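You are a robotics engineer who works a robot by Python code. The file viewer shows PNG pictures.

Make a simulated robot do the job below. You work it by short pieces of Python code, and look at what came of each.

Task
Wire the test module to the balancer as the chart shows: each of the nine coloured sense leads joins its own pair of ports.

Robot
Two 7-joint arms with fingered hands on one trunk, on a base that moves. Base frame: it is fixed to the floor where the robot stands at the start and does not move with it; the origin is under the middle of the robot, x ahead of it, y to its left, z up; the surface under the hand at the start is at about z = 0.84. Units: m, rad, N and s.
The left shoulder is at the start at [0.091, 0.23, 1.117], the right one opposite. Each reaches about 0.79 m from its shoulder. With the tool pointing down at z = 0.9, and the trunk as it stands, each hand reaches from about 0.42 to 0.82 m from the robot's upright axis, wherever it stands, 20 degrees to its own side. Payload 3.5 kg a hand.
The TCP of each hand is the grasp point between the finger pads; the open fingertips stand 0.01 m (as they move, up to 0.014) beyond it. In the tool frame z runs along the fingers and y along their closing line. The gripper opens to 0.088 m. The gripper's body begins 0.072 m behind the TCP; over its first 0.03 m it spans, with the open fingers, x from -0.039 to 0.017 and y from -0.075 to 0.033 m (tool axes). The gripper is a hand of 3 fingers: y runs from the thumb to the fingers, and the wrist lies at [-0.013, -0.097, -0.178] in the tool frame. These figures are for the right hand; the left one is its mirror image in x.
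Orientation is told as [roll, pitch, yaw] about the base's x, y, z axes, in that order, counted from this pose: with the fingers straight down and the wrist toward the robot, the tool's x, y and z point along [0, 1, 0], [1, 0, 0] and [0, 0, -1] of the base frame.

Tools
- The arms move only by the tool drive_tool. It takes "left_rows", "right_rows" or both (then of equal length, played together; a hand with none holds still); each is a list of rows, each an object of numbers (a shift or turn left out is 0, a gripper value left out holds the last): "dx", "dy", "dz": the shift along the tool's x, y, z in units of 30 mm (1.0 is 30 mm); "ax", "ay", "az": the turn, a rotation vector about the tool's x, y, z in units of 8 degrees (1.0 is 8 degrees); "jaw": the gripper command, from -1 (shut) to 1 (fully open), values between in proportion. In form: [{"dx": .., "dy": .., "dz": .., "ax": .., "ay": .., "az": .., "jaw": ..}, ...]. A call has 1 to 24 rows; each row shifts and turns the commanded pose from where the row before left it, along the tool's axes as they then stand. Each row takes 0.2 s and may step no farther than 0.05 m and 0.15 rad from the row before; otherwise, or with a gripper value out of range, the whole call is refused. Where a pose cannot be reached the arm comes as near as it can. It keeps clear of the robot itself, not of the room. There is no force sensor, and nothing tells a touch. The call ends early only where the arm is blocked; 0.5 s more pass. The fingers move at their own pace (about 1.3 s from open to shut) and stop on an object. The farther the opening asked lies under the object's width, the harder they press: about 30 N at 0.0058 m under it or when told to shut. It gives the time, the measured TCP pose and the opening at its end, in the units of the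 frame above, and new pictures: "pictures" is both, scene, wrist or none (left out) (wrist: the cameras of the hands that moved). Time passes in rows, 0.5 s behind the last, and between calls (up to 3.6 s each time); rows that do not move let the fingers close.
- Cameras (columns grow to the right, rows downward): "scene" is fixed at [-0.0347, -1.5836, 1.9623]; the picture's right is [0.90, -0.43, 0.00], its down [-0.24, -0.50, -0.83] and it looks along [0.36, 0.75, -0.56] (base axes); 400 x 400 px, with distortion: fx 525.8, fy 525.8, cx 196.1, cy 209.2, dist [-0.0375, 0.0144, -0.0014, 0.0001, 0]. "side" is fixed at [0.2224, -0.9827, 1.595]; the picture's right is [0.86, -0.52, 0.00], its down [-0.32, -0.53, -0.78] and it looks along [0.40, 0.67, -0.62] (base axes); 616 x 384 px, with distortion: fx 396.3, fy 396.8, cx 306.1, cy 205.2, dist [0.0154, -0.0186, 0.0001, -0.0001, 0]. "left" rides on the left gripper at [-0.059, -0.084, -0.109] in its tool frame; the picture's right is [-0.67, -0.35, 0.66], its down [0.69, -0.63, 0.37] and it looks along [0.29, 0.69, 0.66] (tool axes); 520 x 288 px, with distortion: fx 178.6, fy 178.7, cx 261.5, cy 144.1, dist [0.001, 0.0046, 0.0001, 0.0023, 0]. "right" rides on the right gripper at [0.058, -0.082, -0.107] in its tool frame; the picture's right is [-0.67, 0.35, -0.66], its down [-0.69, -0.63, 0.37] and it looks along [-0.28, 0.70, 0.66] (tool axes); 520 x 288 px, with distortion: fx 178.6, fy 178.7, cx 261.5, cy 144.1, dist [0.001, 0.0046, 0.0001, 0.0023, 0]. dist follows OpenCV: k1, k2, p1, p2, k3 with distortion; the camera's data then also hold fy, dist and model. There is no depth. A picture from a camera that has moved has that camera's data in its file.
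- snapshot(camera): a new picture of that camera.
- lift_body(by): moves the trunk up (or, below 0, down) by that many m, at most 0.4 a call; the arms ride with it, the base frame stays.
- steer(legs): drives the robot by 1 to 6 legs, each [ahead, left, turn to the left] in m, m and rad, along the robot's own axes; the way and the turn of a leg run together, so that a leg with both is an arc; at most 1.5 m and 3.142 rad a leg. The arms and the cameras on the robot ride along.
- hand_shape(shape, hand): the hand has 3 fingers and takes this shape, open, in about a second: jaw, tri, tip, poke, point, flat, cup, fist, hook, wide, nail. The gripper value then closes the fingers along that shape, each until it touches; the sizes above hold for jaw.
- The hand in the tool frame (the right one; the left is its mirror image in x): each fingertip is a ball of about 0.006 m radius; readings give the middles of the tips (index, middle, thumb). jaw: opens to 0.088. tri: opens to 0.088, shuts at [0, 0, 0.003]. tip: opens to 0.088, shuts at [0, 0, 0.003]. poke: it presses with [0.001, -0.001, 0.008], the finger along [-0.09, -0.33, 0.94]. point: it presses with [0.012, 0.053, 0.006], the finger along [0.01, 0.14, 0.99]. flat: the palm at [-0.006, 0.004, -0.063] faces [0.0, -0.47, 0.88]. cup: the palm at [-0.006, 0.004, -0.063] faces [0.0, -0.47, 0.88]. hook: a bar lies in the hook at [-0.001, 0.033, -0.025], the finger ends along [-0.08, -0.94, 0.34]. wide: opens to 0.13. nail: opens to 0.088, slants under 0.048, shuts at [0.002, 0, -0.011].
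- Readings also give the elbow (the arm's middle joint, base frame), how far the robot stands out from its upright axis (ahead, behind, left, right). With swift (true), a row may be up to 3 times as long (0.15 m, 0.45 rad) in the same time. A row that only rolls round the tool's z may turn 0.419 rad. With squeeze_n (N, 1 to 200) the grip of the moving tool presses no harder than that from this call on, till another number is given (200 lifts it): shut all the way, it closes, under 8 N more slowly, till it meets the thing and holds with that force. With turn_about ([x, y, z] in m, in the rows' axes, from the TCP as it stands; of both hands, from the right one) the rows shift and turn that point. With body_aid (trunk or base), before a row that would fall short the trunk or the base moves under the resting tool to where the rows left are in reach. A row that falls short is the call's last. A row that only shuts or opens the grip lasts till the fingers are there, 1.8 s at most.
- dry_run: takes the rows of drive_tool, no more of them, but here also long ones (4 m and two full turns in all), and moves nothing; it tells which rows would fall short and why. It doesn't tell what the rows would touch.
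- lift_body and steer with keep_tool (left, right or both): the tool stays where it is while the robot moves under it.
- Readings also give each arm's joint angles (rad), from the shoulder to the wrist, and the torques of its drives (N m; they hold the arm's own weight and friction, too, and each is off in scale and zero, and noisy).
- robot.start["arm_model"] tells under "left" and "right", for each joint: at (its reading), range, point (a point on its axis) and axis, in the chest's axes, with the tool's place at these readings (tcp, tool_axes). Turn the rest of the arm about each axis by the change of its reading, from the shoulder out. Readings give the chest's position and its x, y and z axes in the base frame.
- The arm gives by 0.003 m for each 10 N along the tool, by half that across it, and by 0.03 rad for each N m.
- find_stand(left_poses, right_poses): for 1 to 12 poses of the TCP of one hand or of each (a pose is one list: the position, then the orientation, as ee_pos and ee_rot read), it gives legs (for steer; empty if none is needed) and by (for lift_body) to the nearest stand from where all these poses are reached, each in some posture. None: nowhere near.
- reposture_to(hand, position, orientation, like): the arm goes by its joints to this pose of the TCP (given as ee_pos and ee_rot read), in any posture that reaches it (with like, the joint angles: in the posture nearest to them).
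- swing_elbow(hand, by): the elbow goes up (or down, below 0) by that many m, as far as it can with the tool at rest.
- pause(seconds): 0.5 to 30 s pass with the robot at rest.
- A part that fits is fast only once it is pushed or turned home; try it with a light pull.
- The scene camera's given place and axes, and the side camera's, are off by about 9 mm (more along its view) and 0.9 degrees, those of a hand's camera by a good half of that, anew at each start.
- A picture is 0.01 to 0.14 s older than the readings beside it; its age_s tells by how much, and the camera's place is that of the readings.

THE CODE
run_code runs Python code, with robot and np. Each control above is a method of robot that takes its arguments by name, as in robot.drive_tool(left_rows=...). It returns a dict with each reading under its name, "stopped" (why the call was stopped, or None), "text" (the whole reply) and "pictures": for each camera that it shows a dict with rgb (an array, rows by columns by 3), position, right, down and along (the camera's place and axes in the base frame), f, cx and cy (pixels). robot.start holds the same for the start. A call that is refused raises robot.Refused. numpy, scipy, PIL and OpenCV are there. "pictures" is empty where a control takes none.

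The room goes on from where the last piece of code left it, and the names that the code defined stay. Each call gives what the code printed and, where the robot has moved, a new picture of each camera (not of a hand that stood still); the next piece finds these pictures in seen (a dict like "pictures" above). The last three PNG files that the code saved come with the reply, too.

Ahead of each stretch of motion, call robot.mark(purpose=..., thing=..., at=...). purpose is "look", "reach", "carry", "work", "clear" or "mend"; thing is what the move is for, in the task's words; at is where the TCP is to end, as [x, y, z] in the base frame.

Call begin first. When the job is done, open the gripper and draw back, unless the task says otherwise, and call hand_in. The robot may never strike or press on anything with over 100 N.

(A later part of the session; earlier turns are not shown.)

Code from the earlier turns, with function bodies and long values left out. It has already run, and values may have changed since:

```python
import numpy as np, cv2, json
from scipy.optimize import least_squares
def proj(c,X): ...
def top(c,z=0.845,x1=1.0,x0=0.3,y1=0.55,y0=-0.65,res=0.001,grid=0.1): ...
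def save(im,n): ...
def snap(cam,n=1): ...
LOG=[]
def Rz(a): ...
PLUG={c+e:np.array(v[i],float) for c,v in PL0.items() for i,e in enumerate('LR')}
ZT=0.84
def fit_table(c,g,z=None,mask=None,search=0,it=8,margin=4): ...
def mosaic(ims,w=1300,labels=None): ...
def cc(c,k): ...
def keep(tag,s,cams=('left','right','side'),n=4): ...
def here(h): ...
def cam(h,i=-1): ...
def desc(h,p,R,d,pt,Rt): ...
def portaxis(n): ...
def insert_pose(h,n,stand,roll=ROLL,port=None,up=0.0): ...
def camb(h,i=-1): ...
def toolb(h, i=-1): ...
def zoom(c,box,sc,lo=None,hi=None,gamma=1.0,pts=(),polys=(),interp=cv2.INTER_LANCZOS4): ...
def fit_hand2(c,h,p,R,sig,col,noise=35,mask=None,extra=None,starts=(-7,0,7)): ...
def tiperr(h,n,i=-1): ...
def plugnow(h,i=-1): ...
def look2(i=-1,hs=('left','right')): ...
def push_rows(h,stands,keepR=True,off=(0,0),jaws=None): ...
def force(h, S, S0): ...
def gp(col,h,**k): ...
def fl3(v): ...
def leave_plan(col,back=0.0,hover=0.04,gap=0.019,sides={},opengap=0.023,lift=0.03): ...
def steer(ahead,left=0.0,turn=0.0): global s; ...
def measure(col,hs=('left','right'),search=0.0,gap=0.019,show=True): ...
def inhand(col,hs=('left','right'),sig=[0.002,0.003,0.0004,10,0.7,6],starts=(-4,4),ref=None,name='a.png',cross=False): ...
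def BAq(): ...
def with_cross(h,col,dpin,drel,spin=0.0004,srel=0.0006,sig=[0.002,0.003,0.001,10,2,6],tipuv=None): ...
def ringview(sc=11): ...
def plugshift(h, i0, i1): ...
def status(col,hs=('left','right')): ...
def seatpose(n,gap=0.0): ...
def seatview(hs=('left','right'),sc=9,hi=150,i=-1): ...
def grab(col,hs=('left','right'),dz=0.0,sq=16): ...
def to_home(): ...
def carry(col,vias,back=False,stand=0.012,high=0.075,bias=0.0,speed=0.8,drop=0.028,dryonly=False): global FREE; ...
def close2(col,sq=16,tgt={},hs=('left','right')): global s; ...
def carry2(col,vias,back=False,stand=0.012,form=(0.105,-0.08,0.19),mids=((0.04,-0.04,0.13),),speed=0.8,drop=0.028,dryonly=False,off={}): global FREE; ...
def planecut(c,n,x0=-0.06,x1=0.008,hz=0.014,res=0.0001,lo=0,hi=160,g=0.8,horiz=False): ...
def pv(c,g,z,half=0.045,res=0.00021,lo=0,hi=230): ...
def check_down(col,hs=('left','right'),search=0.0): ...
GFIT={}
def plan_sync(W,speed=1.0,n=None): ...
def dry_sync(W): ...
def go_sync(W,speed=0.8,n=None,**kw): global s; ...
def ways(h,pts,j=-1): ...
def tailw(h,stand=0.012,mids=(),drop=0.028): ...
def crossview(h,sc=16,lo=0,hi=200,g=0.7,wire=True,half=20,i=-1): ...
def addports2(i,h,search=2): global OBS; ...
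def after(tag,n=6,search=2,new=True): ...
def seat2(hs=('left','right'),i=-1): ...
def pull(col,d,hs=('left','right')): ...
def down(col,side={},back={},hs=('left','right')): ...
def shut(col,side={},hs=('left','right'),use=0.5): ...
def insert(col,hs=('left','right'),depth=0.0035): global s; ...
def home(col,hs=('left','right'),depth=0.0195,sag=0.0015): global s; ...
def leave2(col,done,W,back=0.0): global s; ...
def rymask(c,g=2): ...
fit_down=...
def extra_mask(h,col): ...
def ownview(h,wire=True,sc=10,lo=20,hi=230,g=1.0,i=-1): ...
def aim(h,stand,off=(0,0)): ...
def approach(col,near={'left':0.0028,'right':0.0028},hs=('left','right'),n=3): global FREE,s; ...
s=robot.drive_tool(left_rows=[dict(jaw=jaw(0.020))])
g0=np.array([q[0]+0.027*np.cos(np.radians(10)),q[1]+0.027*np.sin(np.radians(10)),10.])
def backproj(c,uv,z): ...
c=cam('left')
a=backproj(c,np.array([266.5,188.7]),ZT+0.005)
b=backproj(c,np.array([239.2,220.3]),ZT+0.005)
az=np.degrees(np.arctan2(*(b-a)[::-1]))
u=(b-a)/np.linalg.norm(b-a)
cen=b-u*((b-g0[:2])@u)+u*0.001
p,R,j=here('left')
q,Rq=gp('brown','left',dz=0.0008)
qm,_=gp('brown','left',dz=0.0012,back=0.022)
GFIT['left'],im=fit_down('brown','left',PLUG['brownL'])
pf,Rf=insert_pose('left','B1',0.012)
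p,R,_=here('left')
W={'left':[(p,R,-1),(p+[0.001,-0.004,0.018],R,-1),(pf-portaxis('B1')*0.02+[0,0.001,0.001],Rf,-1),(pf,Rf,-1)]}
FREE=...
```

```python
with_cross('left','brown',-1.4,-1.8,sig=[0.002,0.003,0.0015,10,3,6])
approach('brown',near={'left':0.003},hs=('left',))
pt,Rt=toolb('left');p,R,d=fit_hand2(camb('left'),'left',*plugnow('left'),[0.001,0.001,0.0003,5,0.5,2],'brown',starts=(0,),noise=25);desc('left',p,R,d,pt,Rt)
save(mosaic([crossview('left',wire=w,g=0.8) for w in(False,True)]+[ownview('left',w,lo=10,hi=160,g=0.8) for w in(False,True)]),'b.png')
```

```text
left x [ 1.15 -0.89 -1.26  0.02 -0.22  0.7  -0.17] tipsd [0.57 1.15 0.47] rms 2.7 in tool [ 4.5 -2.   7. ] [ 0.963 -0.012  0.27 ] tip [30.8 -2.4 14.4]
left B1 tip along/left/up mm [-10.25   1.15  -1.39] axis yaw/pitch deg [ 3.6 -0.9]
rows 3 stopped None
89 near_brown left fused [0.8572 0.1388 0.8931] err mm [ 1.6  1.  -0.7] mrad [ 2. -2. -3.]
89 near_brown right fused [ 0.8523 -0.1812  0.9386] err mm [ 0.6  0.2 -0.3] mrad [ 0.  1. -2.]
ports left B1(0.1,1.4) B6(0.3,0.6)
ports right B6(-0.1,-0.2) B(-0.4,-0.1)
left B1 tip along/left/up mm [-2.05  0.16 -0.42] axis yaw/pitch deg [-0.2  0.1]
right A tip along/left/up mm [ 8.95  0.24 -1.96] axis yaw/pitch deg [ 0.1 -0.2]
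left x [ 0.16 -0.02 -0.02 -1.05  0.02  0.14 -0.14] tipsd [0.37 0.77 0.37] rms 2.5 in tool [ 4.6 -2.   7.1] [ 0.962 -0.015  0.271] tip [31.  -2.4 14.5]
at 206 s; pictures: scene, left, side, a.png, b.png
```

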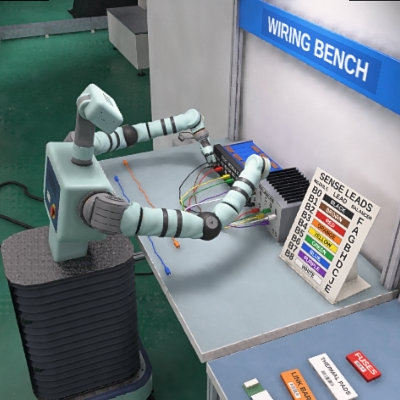

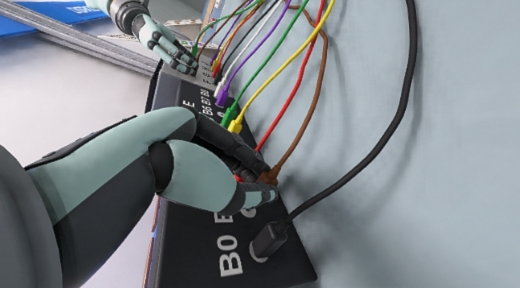

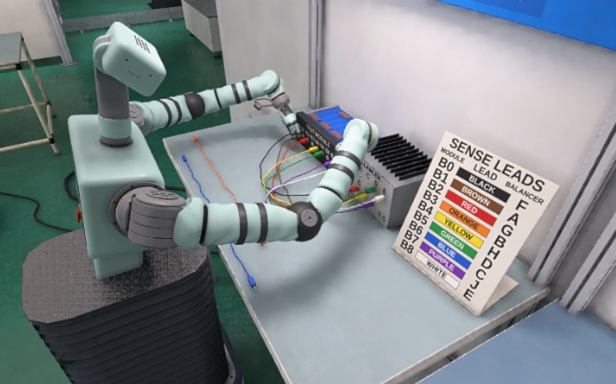

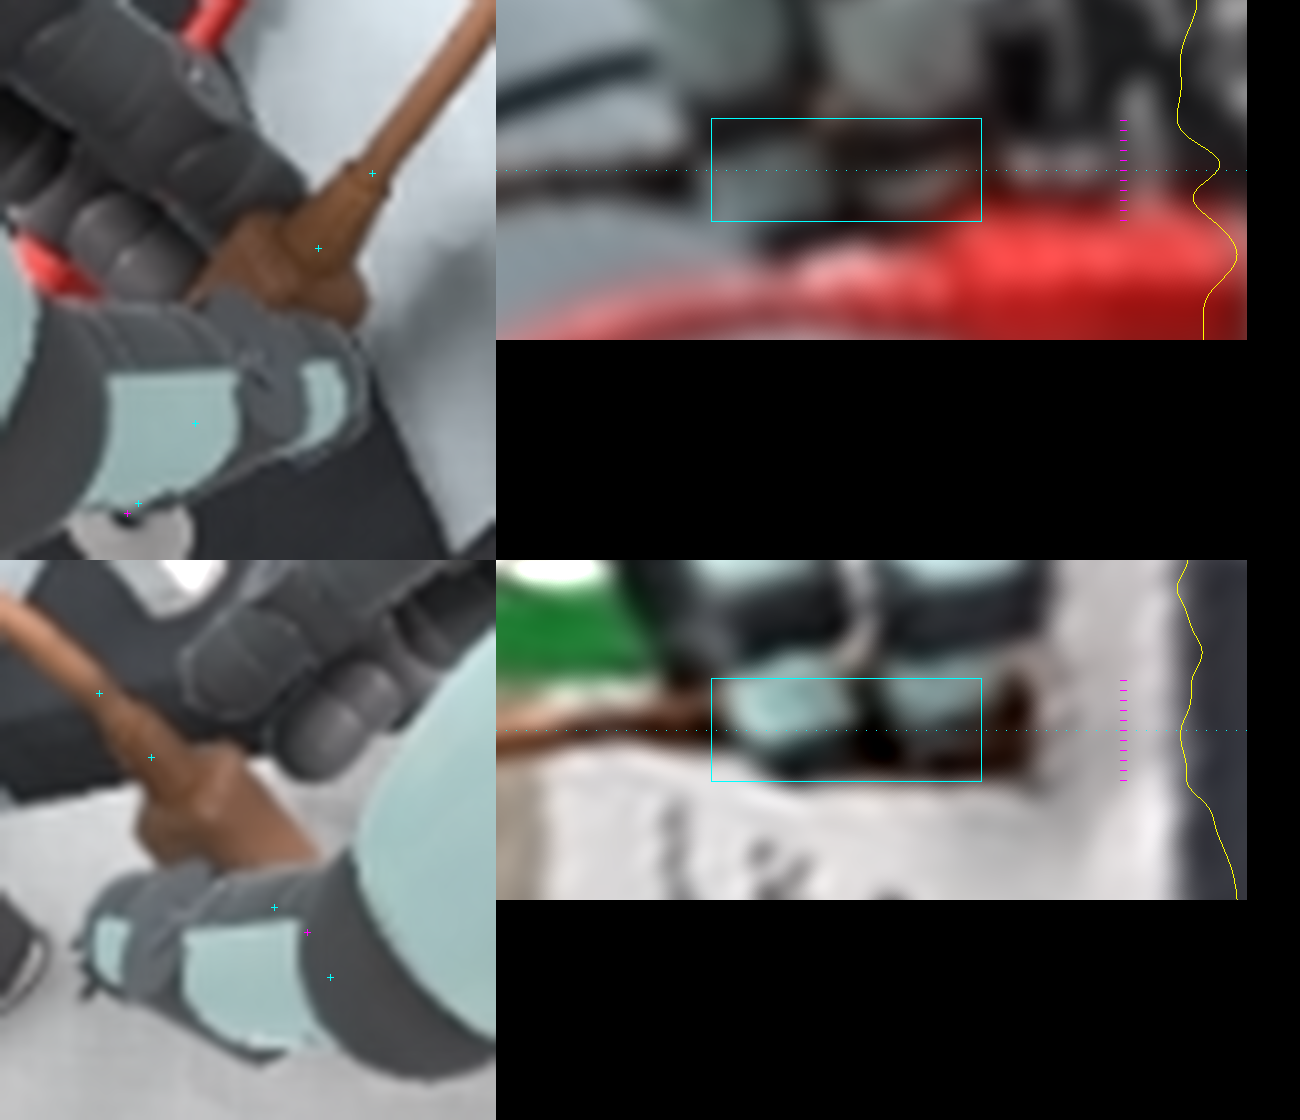

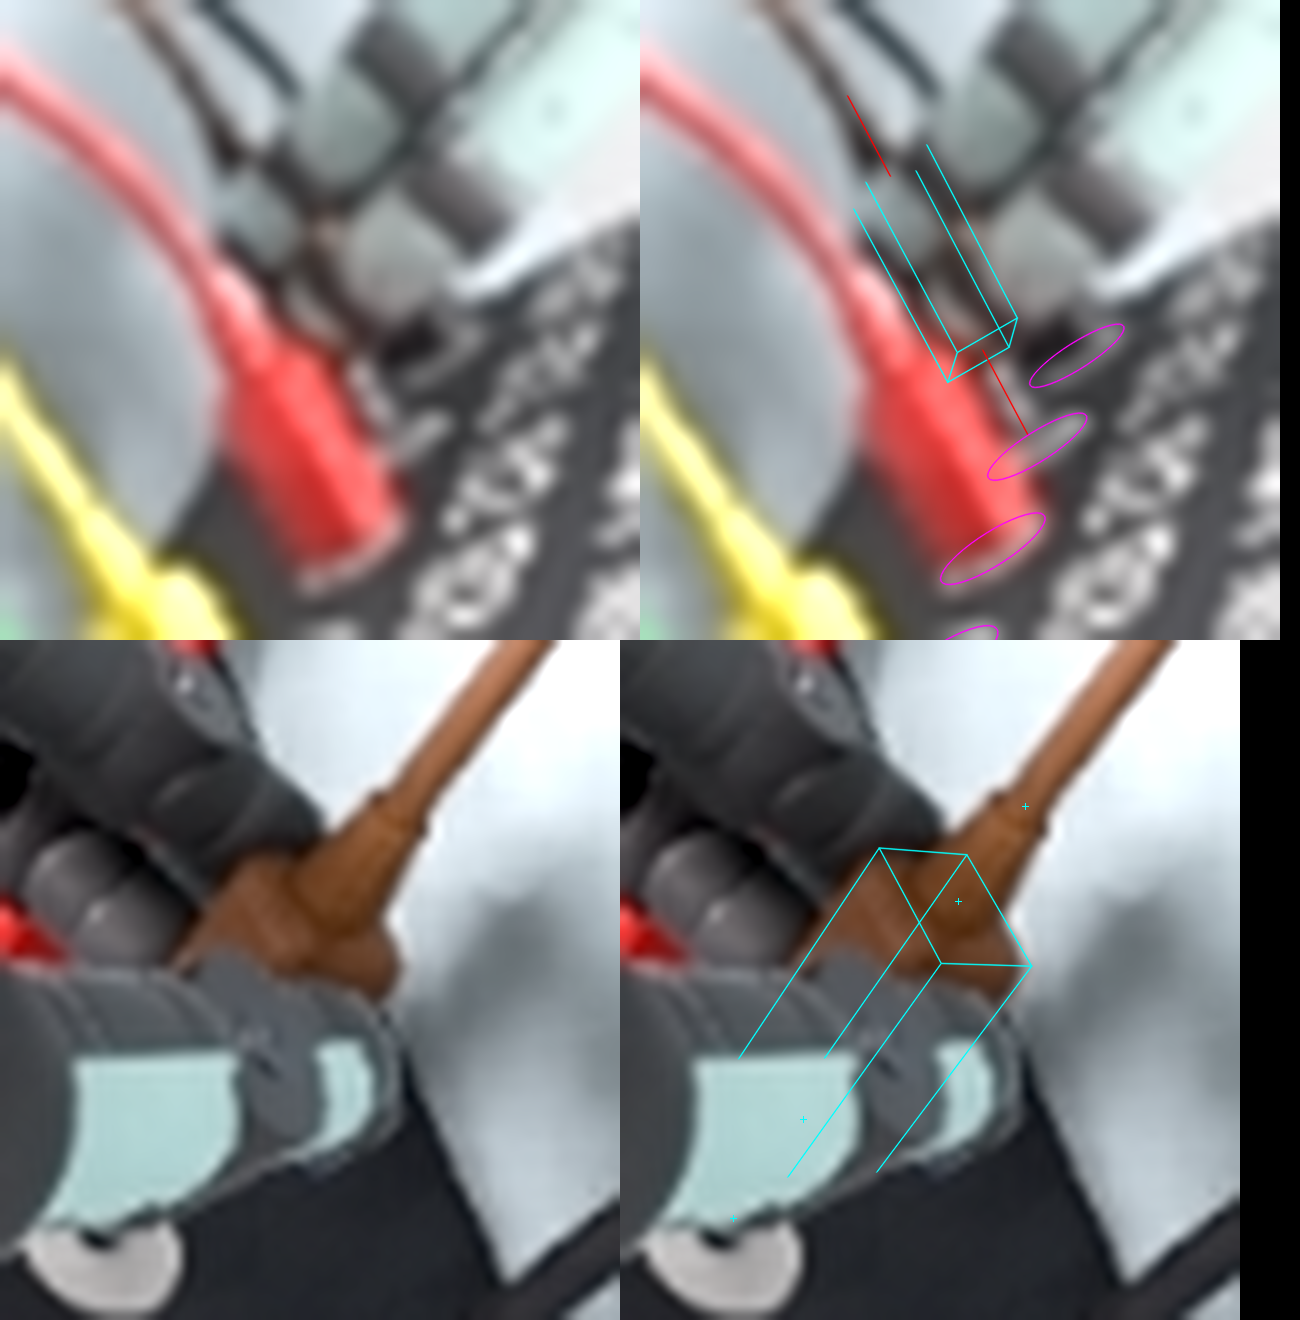

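```python
insert('brown',hs=('left',),depth=0.004)
```

```text
left B1 tip along/left/up mm [-2.05  0.16 -0.42] axis yaw/pitch deg [-0.2  0.1]
90 in_brown left fused [0.8612 0.1376 0.8933] err mm [-1.5 -0.  -0.5] mrad [ 1.  2. -1.]
90 in_brown right fused [ 0.8518 -0.1812  0.9389] err mm [0.1 0.1 0.1] mrad [ 0.  0. -2.]
ports left B6(0.5,-0.1)
ports right B6(-0.2,-0.2) B(-0.5,-0.1)
left B1 tip along/left/up mm [ 2.76 -0.15 -0.14] axis yaw/pitch deg [-0.2  0. ]
right A tip along/left/up mm [ 8.48  0.15 -1.54] axis yaw/pitch deg [ 0.1 -0.2]
left force [ 2.9 -0.3 -1.2] [[-0.0039, 0.009, 0.0042], [0.0096, 0.0098, 0.0037], [-0.0003, -0.0101, 0.0032]]
at 207 s; pictures: scene, left, side, a.png
```

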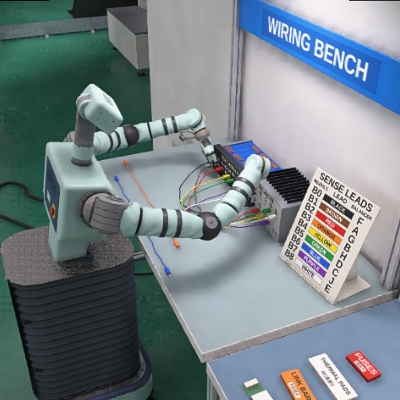

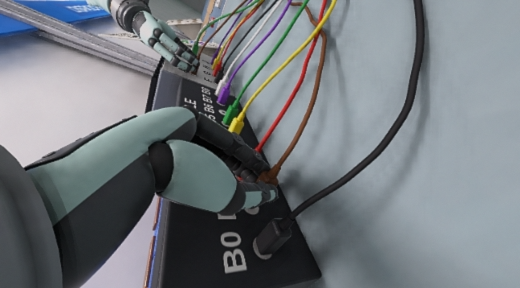

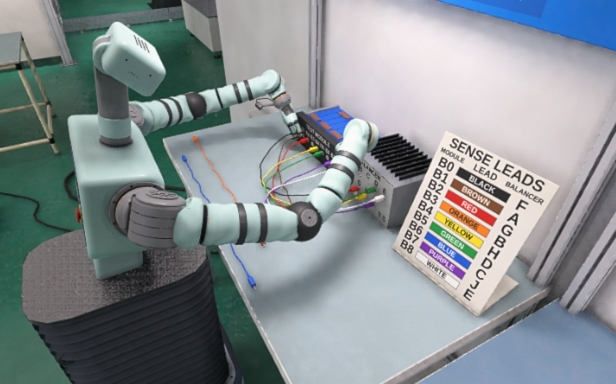

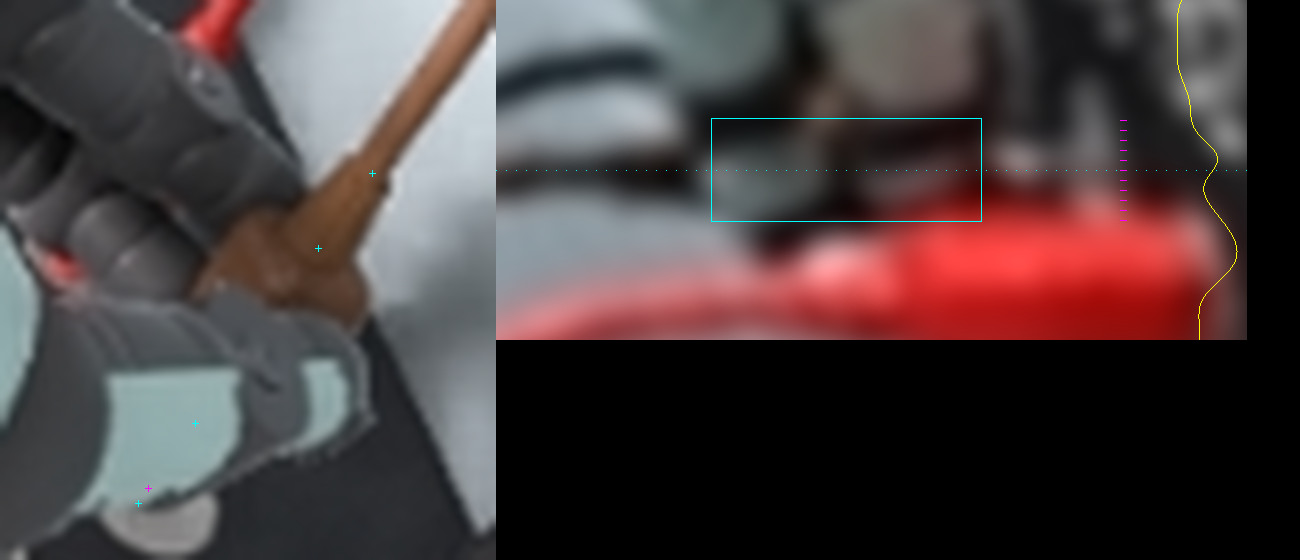

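```python
s=robot.drive_tool(left_rows=push_rows('left',[-0.0045,-0.0065]));after('in2_brown');F=force('left',s,FREE);print(F,s['left_fingertips'])
if F[0]<5.5: r=home('brown',hs=('left',),depth=0.0205)
else: save(look2(hs=('left',)),'a.png')
```

```text
91 in2_brown left fused [0.8652 0.1379 0.8944] err mm [0.1 0.5 0.6] mrad [-0. -1.  1.]
91 in2_brown right fused [ 0.8519 -0.1808  0.9392] err mm [0.2 0.5 0.3] mrad [ 1. -0. -1.]
ports left 
ports right B6(-0.0,-0.4) B(-0.1,-0.6)
left B1 tip along/left/up mm [6.55 0.47 0.61] axis yaw/pitch deg [-0.2  0. ]
right A tip along/left/up mm [ 8.61  0.29 -1.67] axis yaw/pitch deg [ 0.2 -0.1]
[2.5338 0.9513 0.2942] [[-0.0039, 0.009, 0.0042], [0.0096, 0.0098, 0.0037], [-0.0003, -0.0101, 0.0032]]
left B1 tip along/left/up mm [6.55 0.47 0.61] axis yaw/pitch deg [-0.2  0. ]
92 home_brown left fused [0.8753 0.1379 0.8944] err mm [-3.8  1.2  2.5] mrad [ 0.  1. -2.]
92 home_brown right fused [ 0.8496 -0.181   0.9401] err mm [-2.1  0.4  1.2] mrad [ 0. -2. -1.]
ports left B6(-0.0,0.3)
ports right B6(-0.3,-0.5) B(-0.7,-0.5)
left B1 tip along/left/up mm [16.38  0.74  0.67] axis yaw/pitch deg [-0.3 -0. ]
right A tip along/left/up mm [ 6.75  0.16 -0.35] axis yaw/pitch deg [0.2 0. ]
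left force [13.6 -0.7 -3.8] [[-0.0054, 0.0085, 0.0036], [0.005, 0.0094, 0.0049], [-0.0018, -0.0099, 0.0037]]
B1 gap mm 0.34 [ 0.1 -0.  -2.3  0.   0.1] roll -12 rms 2.8
at 209 s; pictures: scene, left, side, a.png
```

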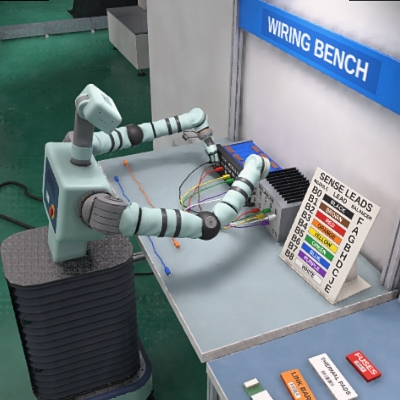

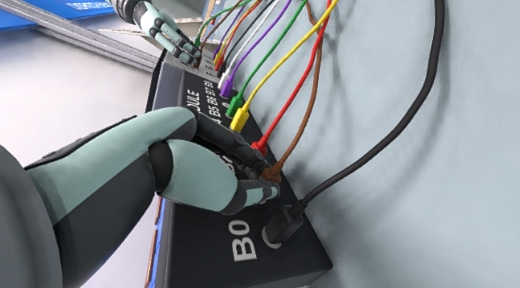

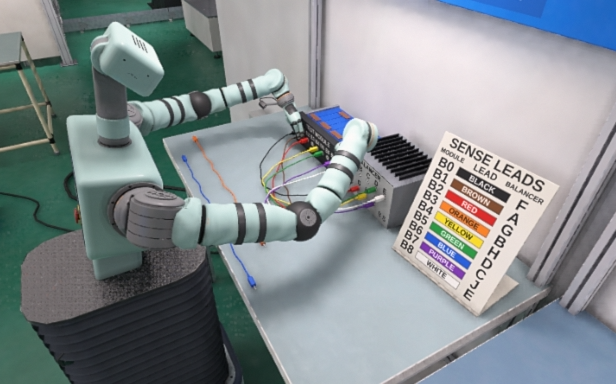

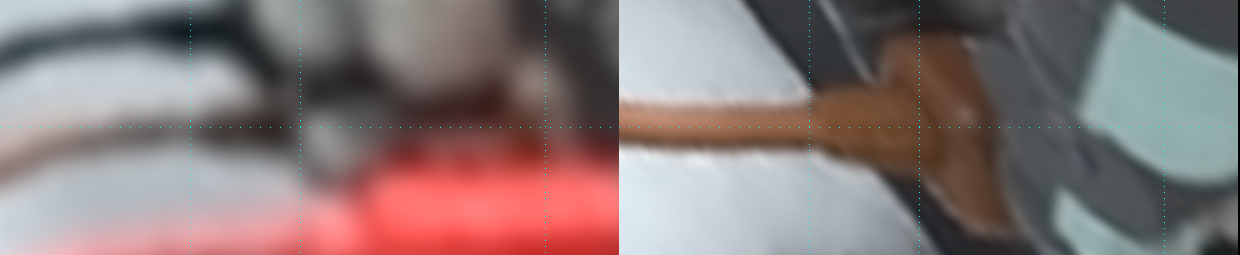

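```python
r=pull('brown',{'left':0.010},hs=('left',))
g,F,e=fit_table(cam('left',59),np.array([0.56,0.40,87.]),margin=5,search=0.012);print('orangeL',g,e);PLUG['orangeL']=g
g,F,e=fit_table(cam('right',45),PLUG['orangeR'],margin=5,search=0.004);print('orangeR',g,e,PLUG['orangeR']);PLUG['orangeR']=g
save(top(cc(snap('side',4),'side'),x1=1.0,x0=0.35),'b.png')
for back in(0.07,0.10,0.12):
    W=leave_plan('orange',back,hover=0.04)
    for h in W:
        p,R,j=W[h][-1];W[h].append((p-[0,0,0.041],R,j))
    print(back);dry_sync(W)
```

```text
93 pull_brown left fused [0.872  0.1373 0.8928] err mm [2.9 0.1 0.8] mrad [ 0. -1.  2.]
93 pull_brown right fused [ 0.8524 -0.1818  0.9384] err mm [ 0.7 -0.5 -0.5] mrad [ 0.  1. -3.]
ports left 
ports right B6(-0.3,-0.3) B(-1.0,0.4)
left B1 tip along/left/up mm [13.41  0.34 -0.91] axis yaw/pitch deg [-0.1  0.1]
right A tip along/left/up mm [ 9.3   0.09 -1.98] axis yaw/pitch deg [ 0.1 -0.2]
left force [-4.4 -2.9 -3. ] [[-0.0054, 0.0085, 0.0036], [0.0075, 0.0088, 0.0036], [-0.0001, -0.0104, 0.0035]]
B1 gap mm 1.08 [ 0.2 -0.1 -5.8 -0.8 -1.1] roll -18 rms 2.7
left lag mm 2.9
orangeL [ 0.5621  0.3974 86.7055] 4.769858740038413
orangeR [  0.5272  -0.246  -92.1231] 6.5809315150469265 [  0.5268  -0.2468 -93.2123]
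0.07
every row is in reach
separation [0.323 0.322 0.322 0.322 0.332 0.349 0.368 0.387 0.407 0.426 0.445 0.464 0.484 0.503 0.522 0.542 0.561 0.58  0.599 0.619 0.632 0.634 0.634 0.634 0.634]
0.1
every row is in reach
separation [0.323 0.322 0.322 0.322 0.332 0.349 0.369 0.388 0.407 0.426 0.445 0.465 0.484 0.503 0.523 0.542 0.561 0.58  0.599 0.619 0.632 0.634 0.634 0.634 0.634]
0.12
every row is in reach
separation [0.323 0.322 0.322 0.322 0.333 0.35  0.369 0.388 0.407 0.426 0.446 0.465 0.484 0.503 0.523 0.542 0.561 0.58  0.599 0.619 0.632 0.634 0.634 0.634 0.634]
at 210 s; pictures: scene, right, side, a.png, b.png
```

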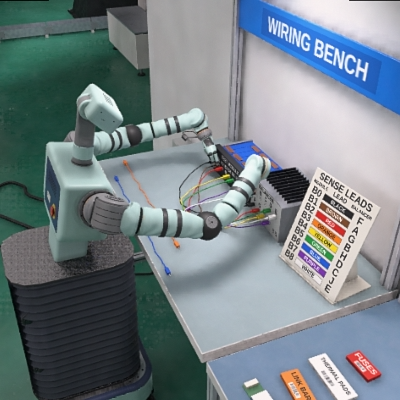

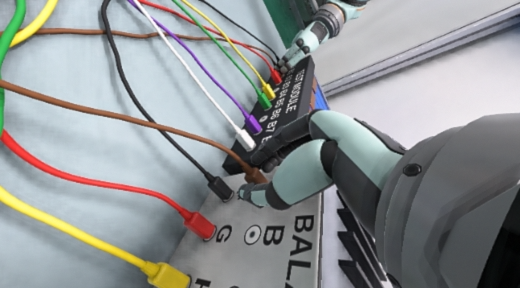

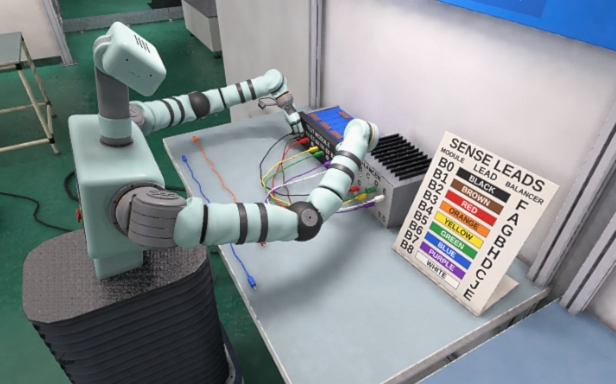

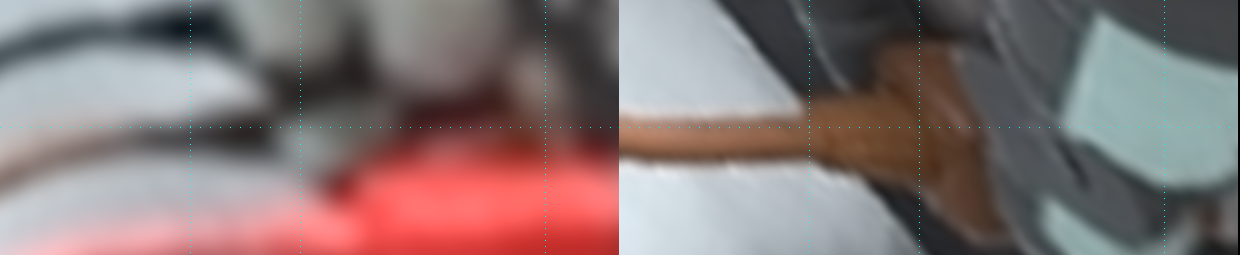

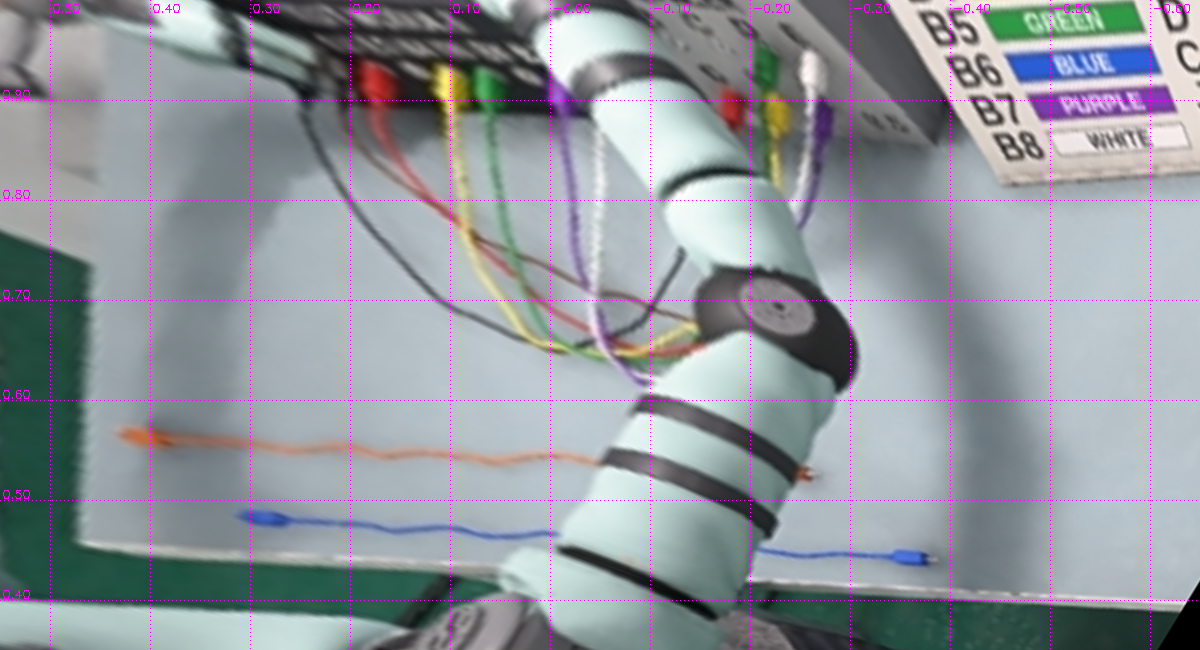

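```python
W=leave_plan('orange',0.11,hover=0.045)
W['right'][3]=(W['right'][3][0]+[0,0,0.03],*W['right'][3][1:]);W['right'][2]=(W['right'][2][0]+[0,0,0.01],*W['right'][2][1:])
L=leave2('orange','brown',W,back=0.11)
if L:
    measure('orange',search=0.005,gap=0.019)
    save(zoom(cam('right'),(100,0,400,260),4,0,255,0.9),'b.png')
```

```text
every row is in reach
separation [0.323 0.322 0.322 0.322 0.329 0.345 0.362 0.38  0.397 0.415 0.432 0.449 0.467 0.484 0.502 0.519 0.537 0.554 0.571 0.588 0.604 0.616 0.625 0.631 0.635]
rows 17 stopped None
base [ 0.0879 -0.0851 -0.048 ] stopped None
94 hover_orange left fused [0.5622 0.3944 0.8939] err mm [-4.   1.  -3.3] mrad [-1.  1.  1.]
94 hover_orange right fused [ 0.5292 -0.2412  0.9252] err mm [-0.6 -1.3 -2. ] mrad [ 4. -8.  6.]
orangeL [ 0.5616  0.3957 86.2236] was [ 0.5621  0.3974 86.7055] rms 5.4
orangeR [  0.5274  -0.2452 -92.0272] was [  0.5272  -0.246  -92.1231] rms 5.4
at 217 s; pictures: scene, right, left, side, a.png, b.png
```

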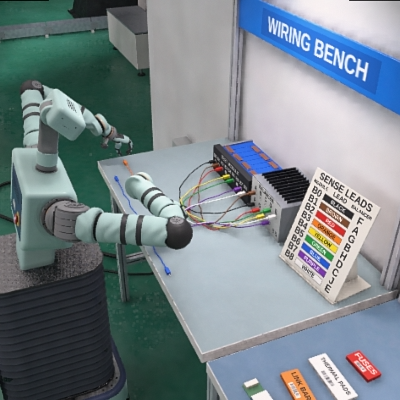

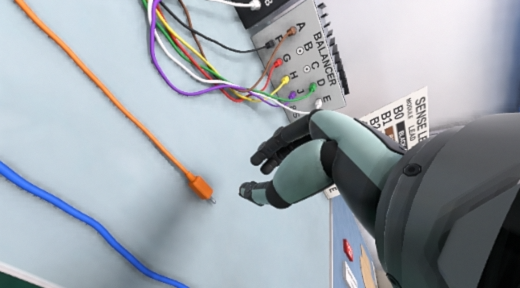

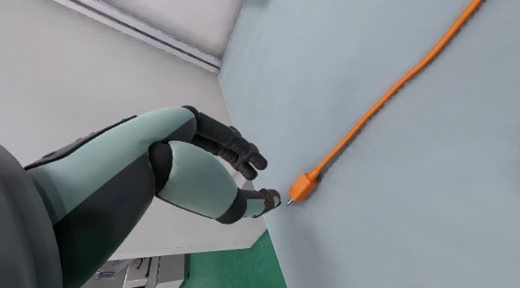

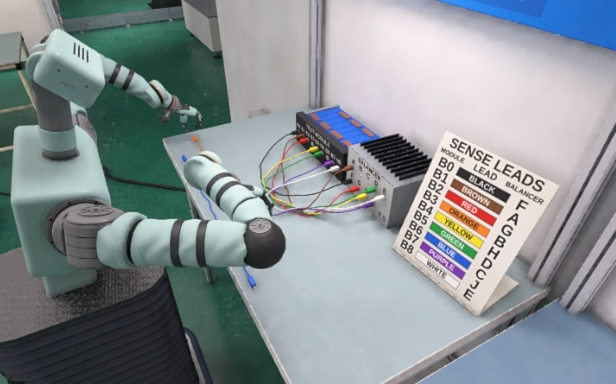

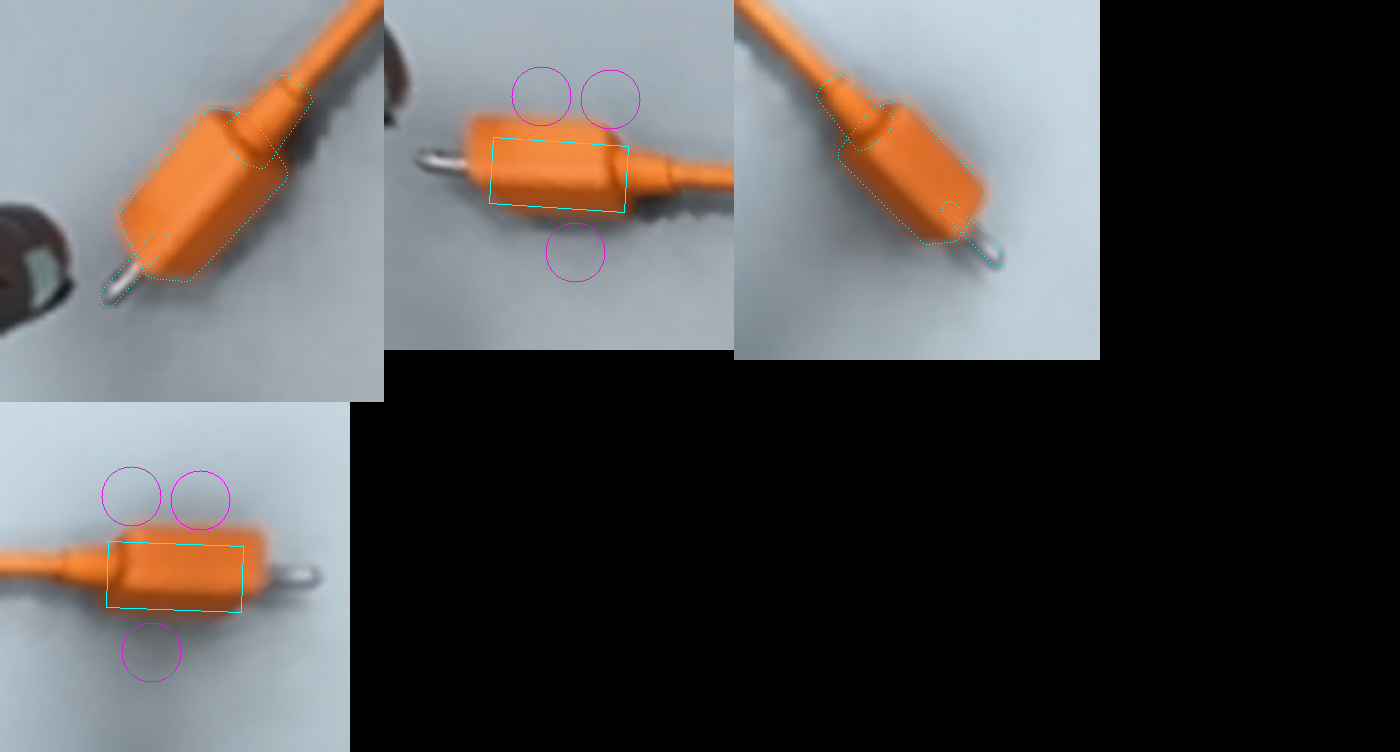

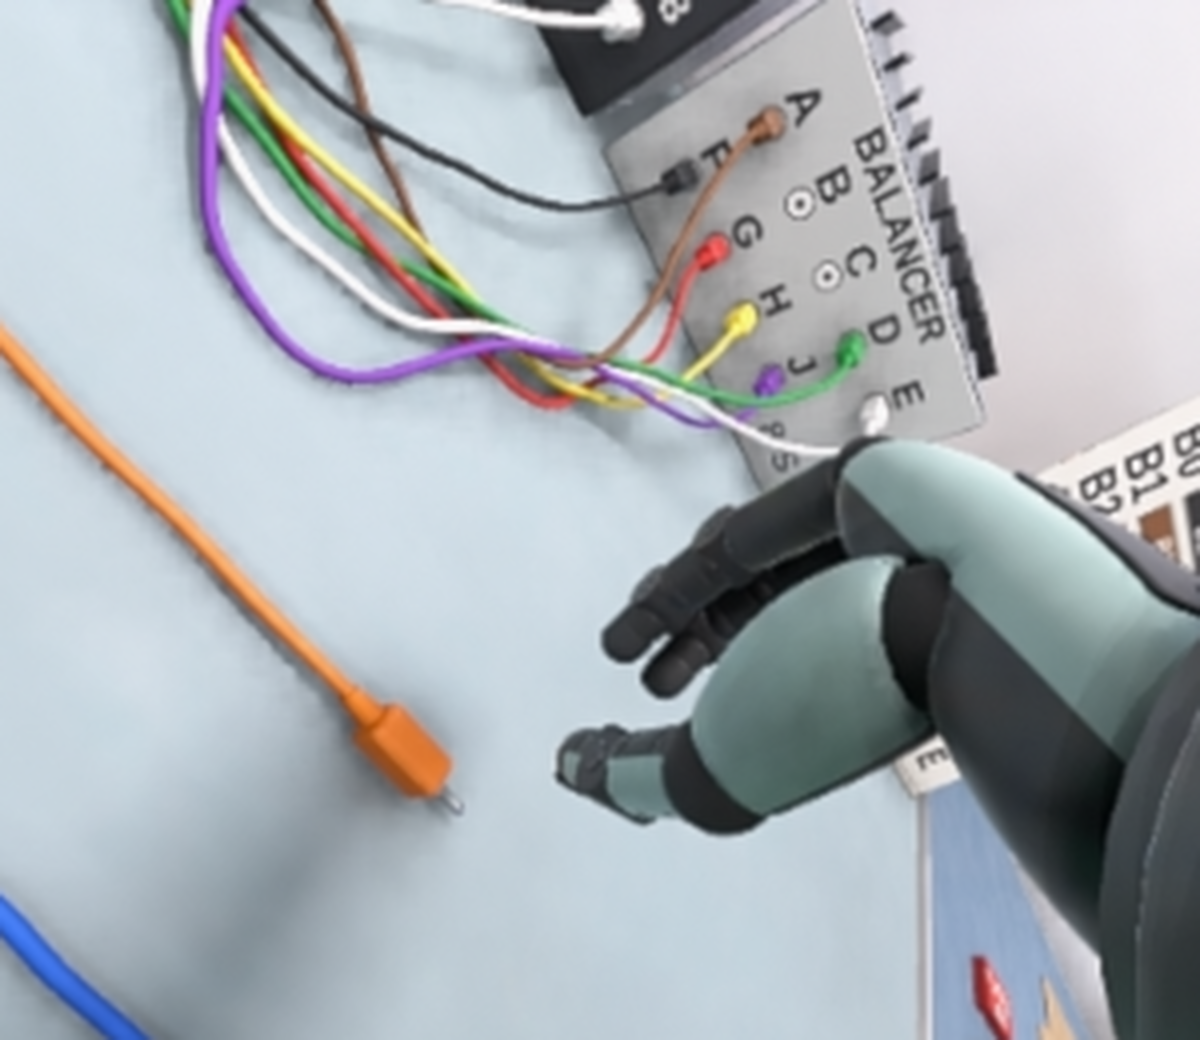

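```python
DZ={'left':0.0005,'right':0.0009}
down('orange')
```

```text
95 down_orange left fused [0.5603 0.3908 0.8524] err mm [-1.   0.1 -0.2] mrad [ 0.  4. -2.]
95 down_orange right fused [ 0.5264 -0.2405  0.8533] err mm [-1.2 -0.3  0.2] mrad [ 4.  0. -1.]
left tips above bench [ 0.7  4.3 -0.1] [[-0.0053, 0.0158, 0.003], [0.0089, 0.0152, 0.003], [0.0006, -0.0169, 0.0032]] plug [ 0.5607  0.3947 85.5177] rms 4.1 TCP in plug frame mm [-3.8  0.1  9.9]
right tips above bench [1.6 5.2 1.8] [[0.0053, 0.0153, 0.0031], [-0.0097, 0.0163, 0.0033], [-0.0006, -0.0164, 0.0021]] plug [  0.5263  -0.2442 -91.6453] rms 3.8 TCP in plug frame mm [-3.7 -0.  10.8]
at 218 s; pictures: scene, right, left, side, a.png
```

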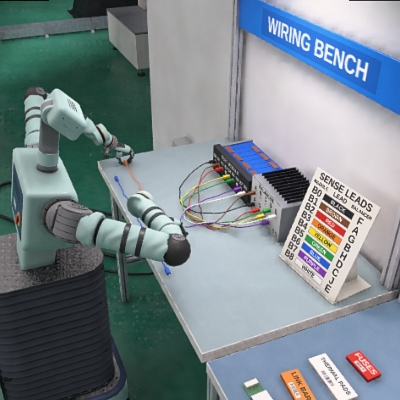

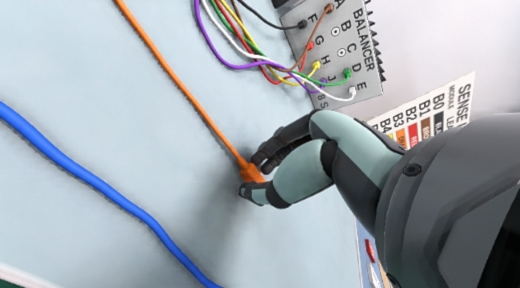

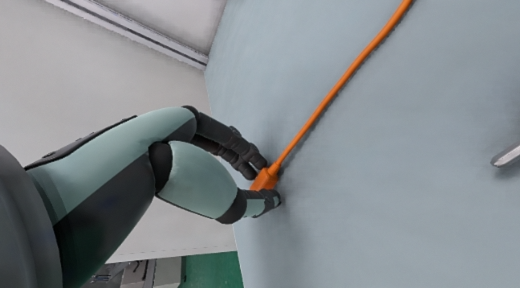

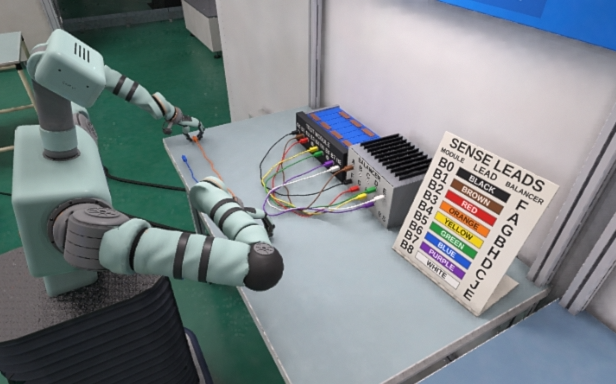

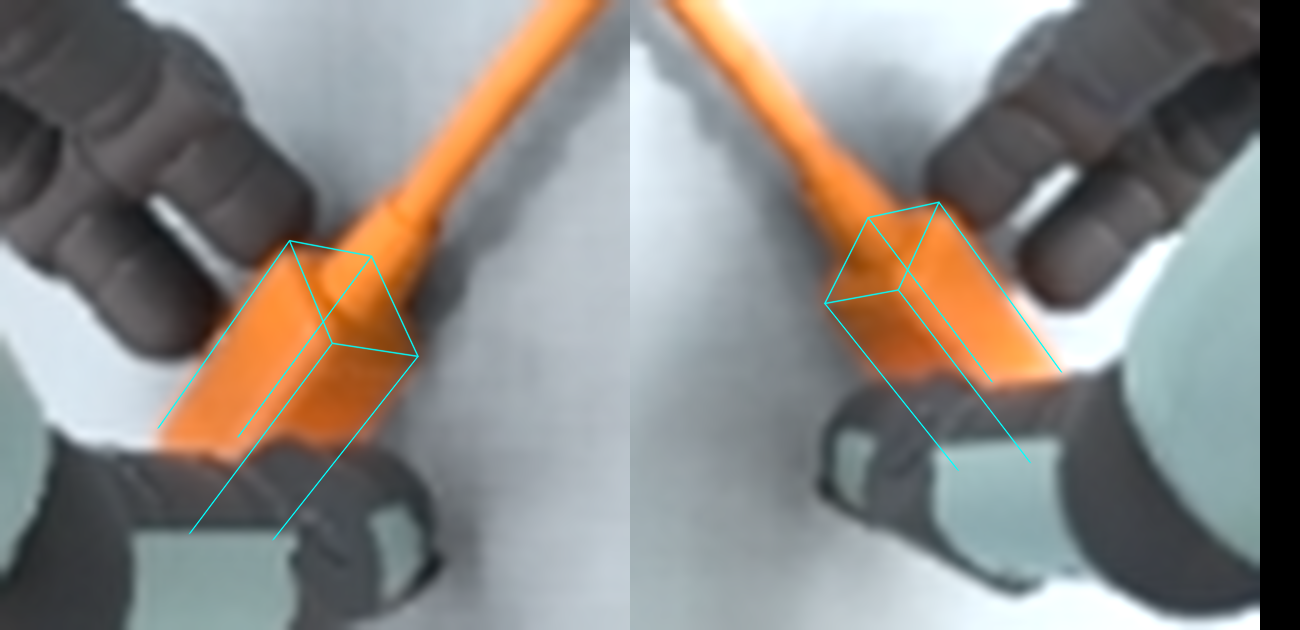

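```python
shut('orange',use=0.6)
```

```text
96 shut_orange left fused [0.5608 0.3901 0.8537] err mm [ 0.3 -0.2  1.1] mrad [-1.  3.  5.]
96 shut_orange right fused [ 0.5269 -0.2392  0.8534] err mm [0.1 0.6 0.2] mrad [-7. -3. -3.]
left gap 0.0103 [[-0.0051, 0.0111, 0.0036], [0.0088, 0.0101, 0.0037], [0.0003, -0.0113, 0.0019]]
left x [-0.33  1.11 -0.13 -0.58 -0.06  0.19 -0.23] tipsd [0.39 0.56 0.34] rms 4.0 in tool [ 3.1 -1.9  6.6] [0.966 0.002 0.257] tip [29.5 -1.8 13.6]
right gap 0.0107 [[0.0061, 0.0096, 0.003], [-0.01, 0.0095, 0.0036], [0.0, -0.0106, 0.0019]]
right x [-0.6  -0.7  -0.12  3.09 -0.08  1.61 -0.02] tipsd [0.42 0.71 0.36] rms 3.4 in tool [-3.2 -1.6  6.4] [-0.964  0.03   0.265] tip [-29.6  -0.8  13.7]
at 219 s; pictures: scene, right, left, side, a.png
```

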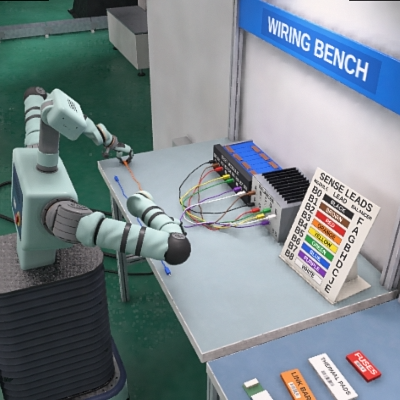

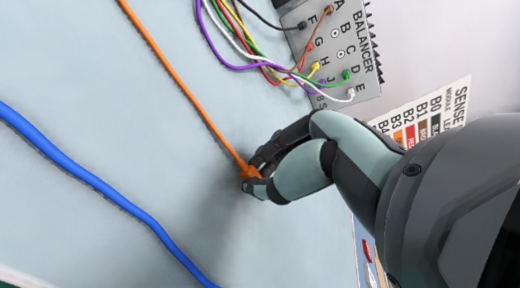

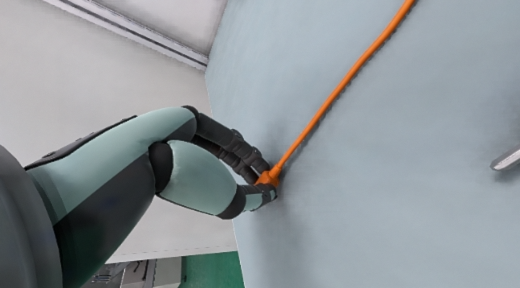

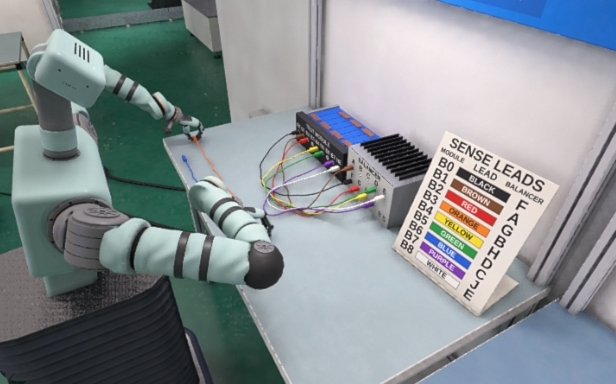

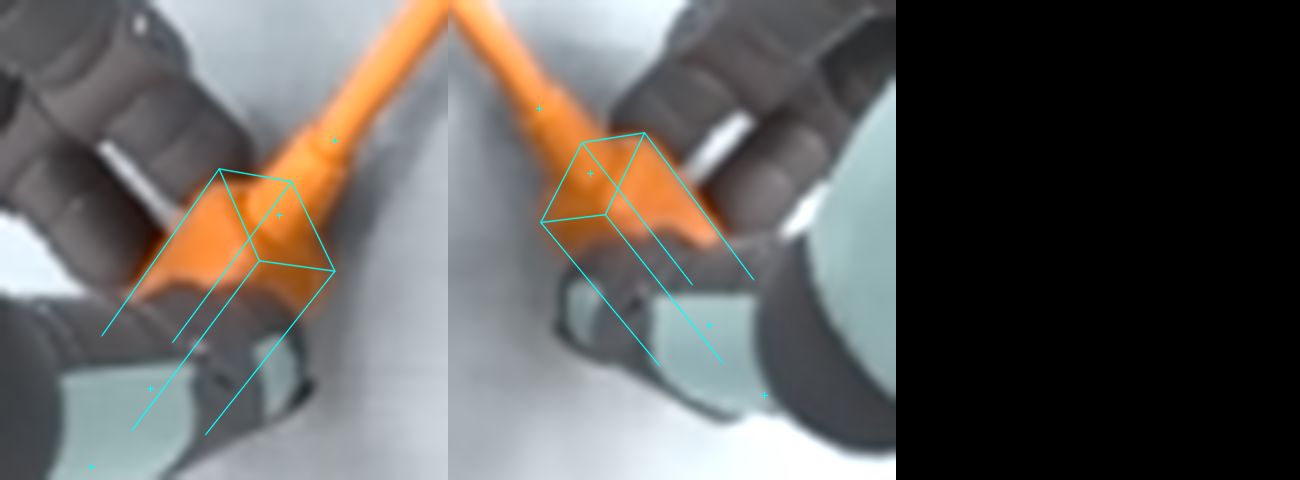

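```python
PORT={'left':'B3','right':'B'}
def carry3(col,VL,VR,form={'left':(0.10,0.0,0.18),'right':(0.10,0.0,0.14)},mid={'left':(0.04,0,0.11),'right':(0.04,0,0.085)},dryonly=False):
    global FREE
    a,l,hd=to_home();d=Rz(np.degrees(hd))@[a,l,0];W={}
    for h,V in(('left',VL),('right',VR)):
        pf,Rf=insert_pose(h,PORT[h],0.012);f=form[h];W[h]=ways(h,V)+[(pf-portaxis(PORT[h])*f[0]+[0,f[1],f[2]]-d,Rf,-1)]
    print({h:W[h][-1][0].round(3) for h in W},a,l)
    if not dry_sync(W) or dryonly: return False
    robot.mark(purpose='carry',thing='%s sense lead to %s and %s'%(col,PORT['left'],PORT['right']),at=fl3(insert_pose('left',PORT['left'],0.012)[0]))
    go_sync(W,speed=0.8);steer(a,l);keep('fwd_'+col,s,('left','right'),n=2)
    W={h:[(*here(h)[:2],-1)]+tailw(h,mids=(mid[h],),drop=0.028 if h=='left' else 0.022) for h in('left','right')}
    if not dry_sync(W): return False
    go_sync(W,speed=0.7);print('chest',s['chest position']);after('pre_'+col,n=10,search=3);FREE=s;return True
VL=[(0.562,0.387,0.875,86),(0.575,0.32,0.97,72),(0.60,0.18,1.055,38)]
VR=[(0.528,-0.238,0.875,-92),(0.55,-0.23,0.96,-76),(0.585,-0.225,1.04,-42)]
if carry3('orange',VL,VR):
    inhand('orange',cross=True,sig=[0.002,0.003,0.001,10,3,6])
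    save(top(cc(LOG[-1]['pics']['side'],'side'),x1=1.0,x0=0.35),'b.png');save(ringview(),'c.png')
```

```text
{'left': array([0.637, 0.08 , 1.074]), 'right': array([ 0.623, -0.203,  1.08 ])} 0.10734974588610335 -0.000601712713042074
every row is in reach
separation [0.63  0.629 0.627 0.623 0.613 0.598 0.578 0.557 0.535 0.512 0.488 0.465 0.443 0.423 0.404 0.386 0.369 0.352 0.335 0.32  0.307 0.297 0.29  0.286 0.283]
rows 22 stopped None
base [ 0.1892 -0.0903 -0.048 ] stopped None
97 fwd_orange left fused [0.7396 0.0718 1.0735] err mm [ 1.  -2.5 -0.3] mrad [ 1. -9.  2.]
97 fwd_orange right fused [ 0.7297 -0.2093  1.0802] err mm [ 5.7 -0.9  0.4] mrad [0. 4. 3.]
left hand would fall short: row 8, 9, 10, 11, 12, 13, 14, 16, 17, 18, 19, 20, 21, 23 (row 8: joint 1, 2, 5 at its end (1 is at the shoulder); short by 0.012 m and 0.0 rad; another posture of the arm reaches the last pose; with body_aid the robot looks for a place from which the rows are in reach)
separation [0.281 0.281 0.282 0.282 0.283 0.283 0.284 0.284 0.285 0.286 0.286 0.287 0.287 0.288 0.288 0.289 0.289 0.289 0.29  0.29  0.291 0.291 0.291 0.292 0.292]
at 227 s; pictures: scene, right, left, side
```

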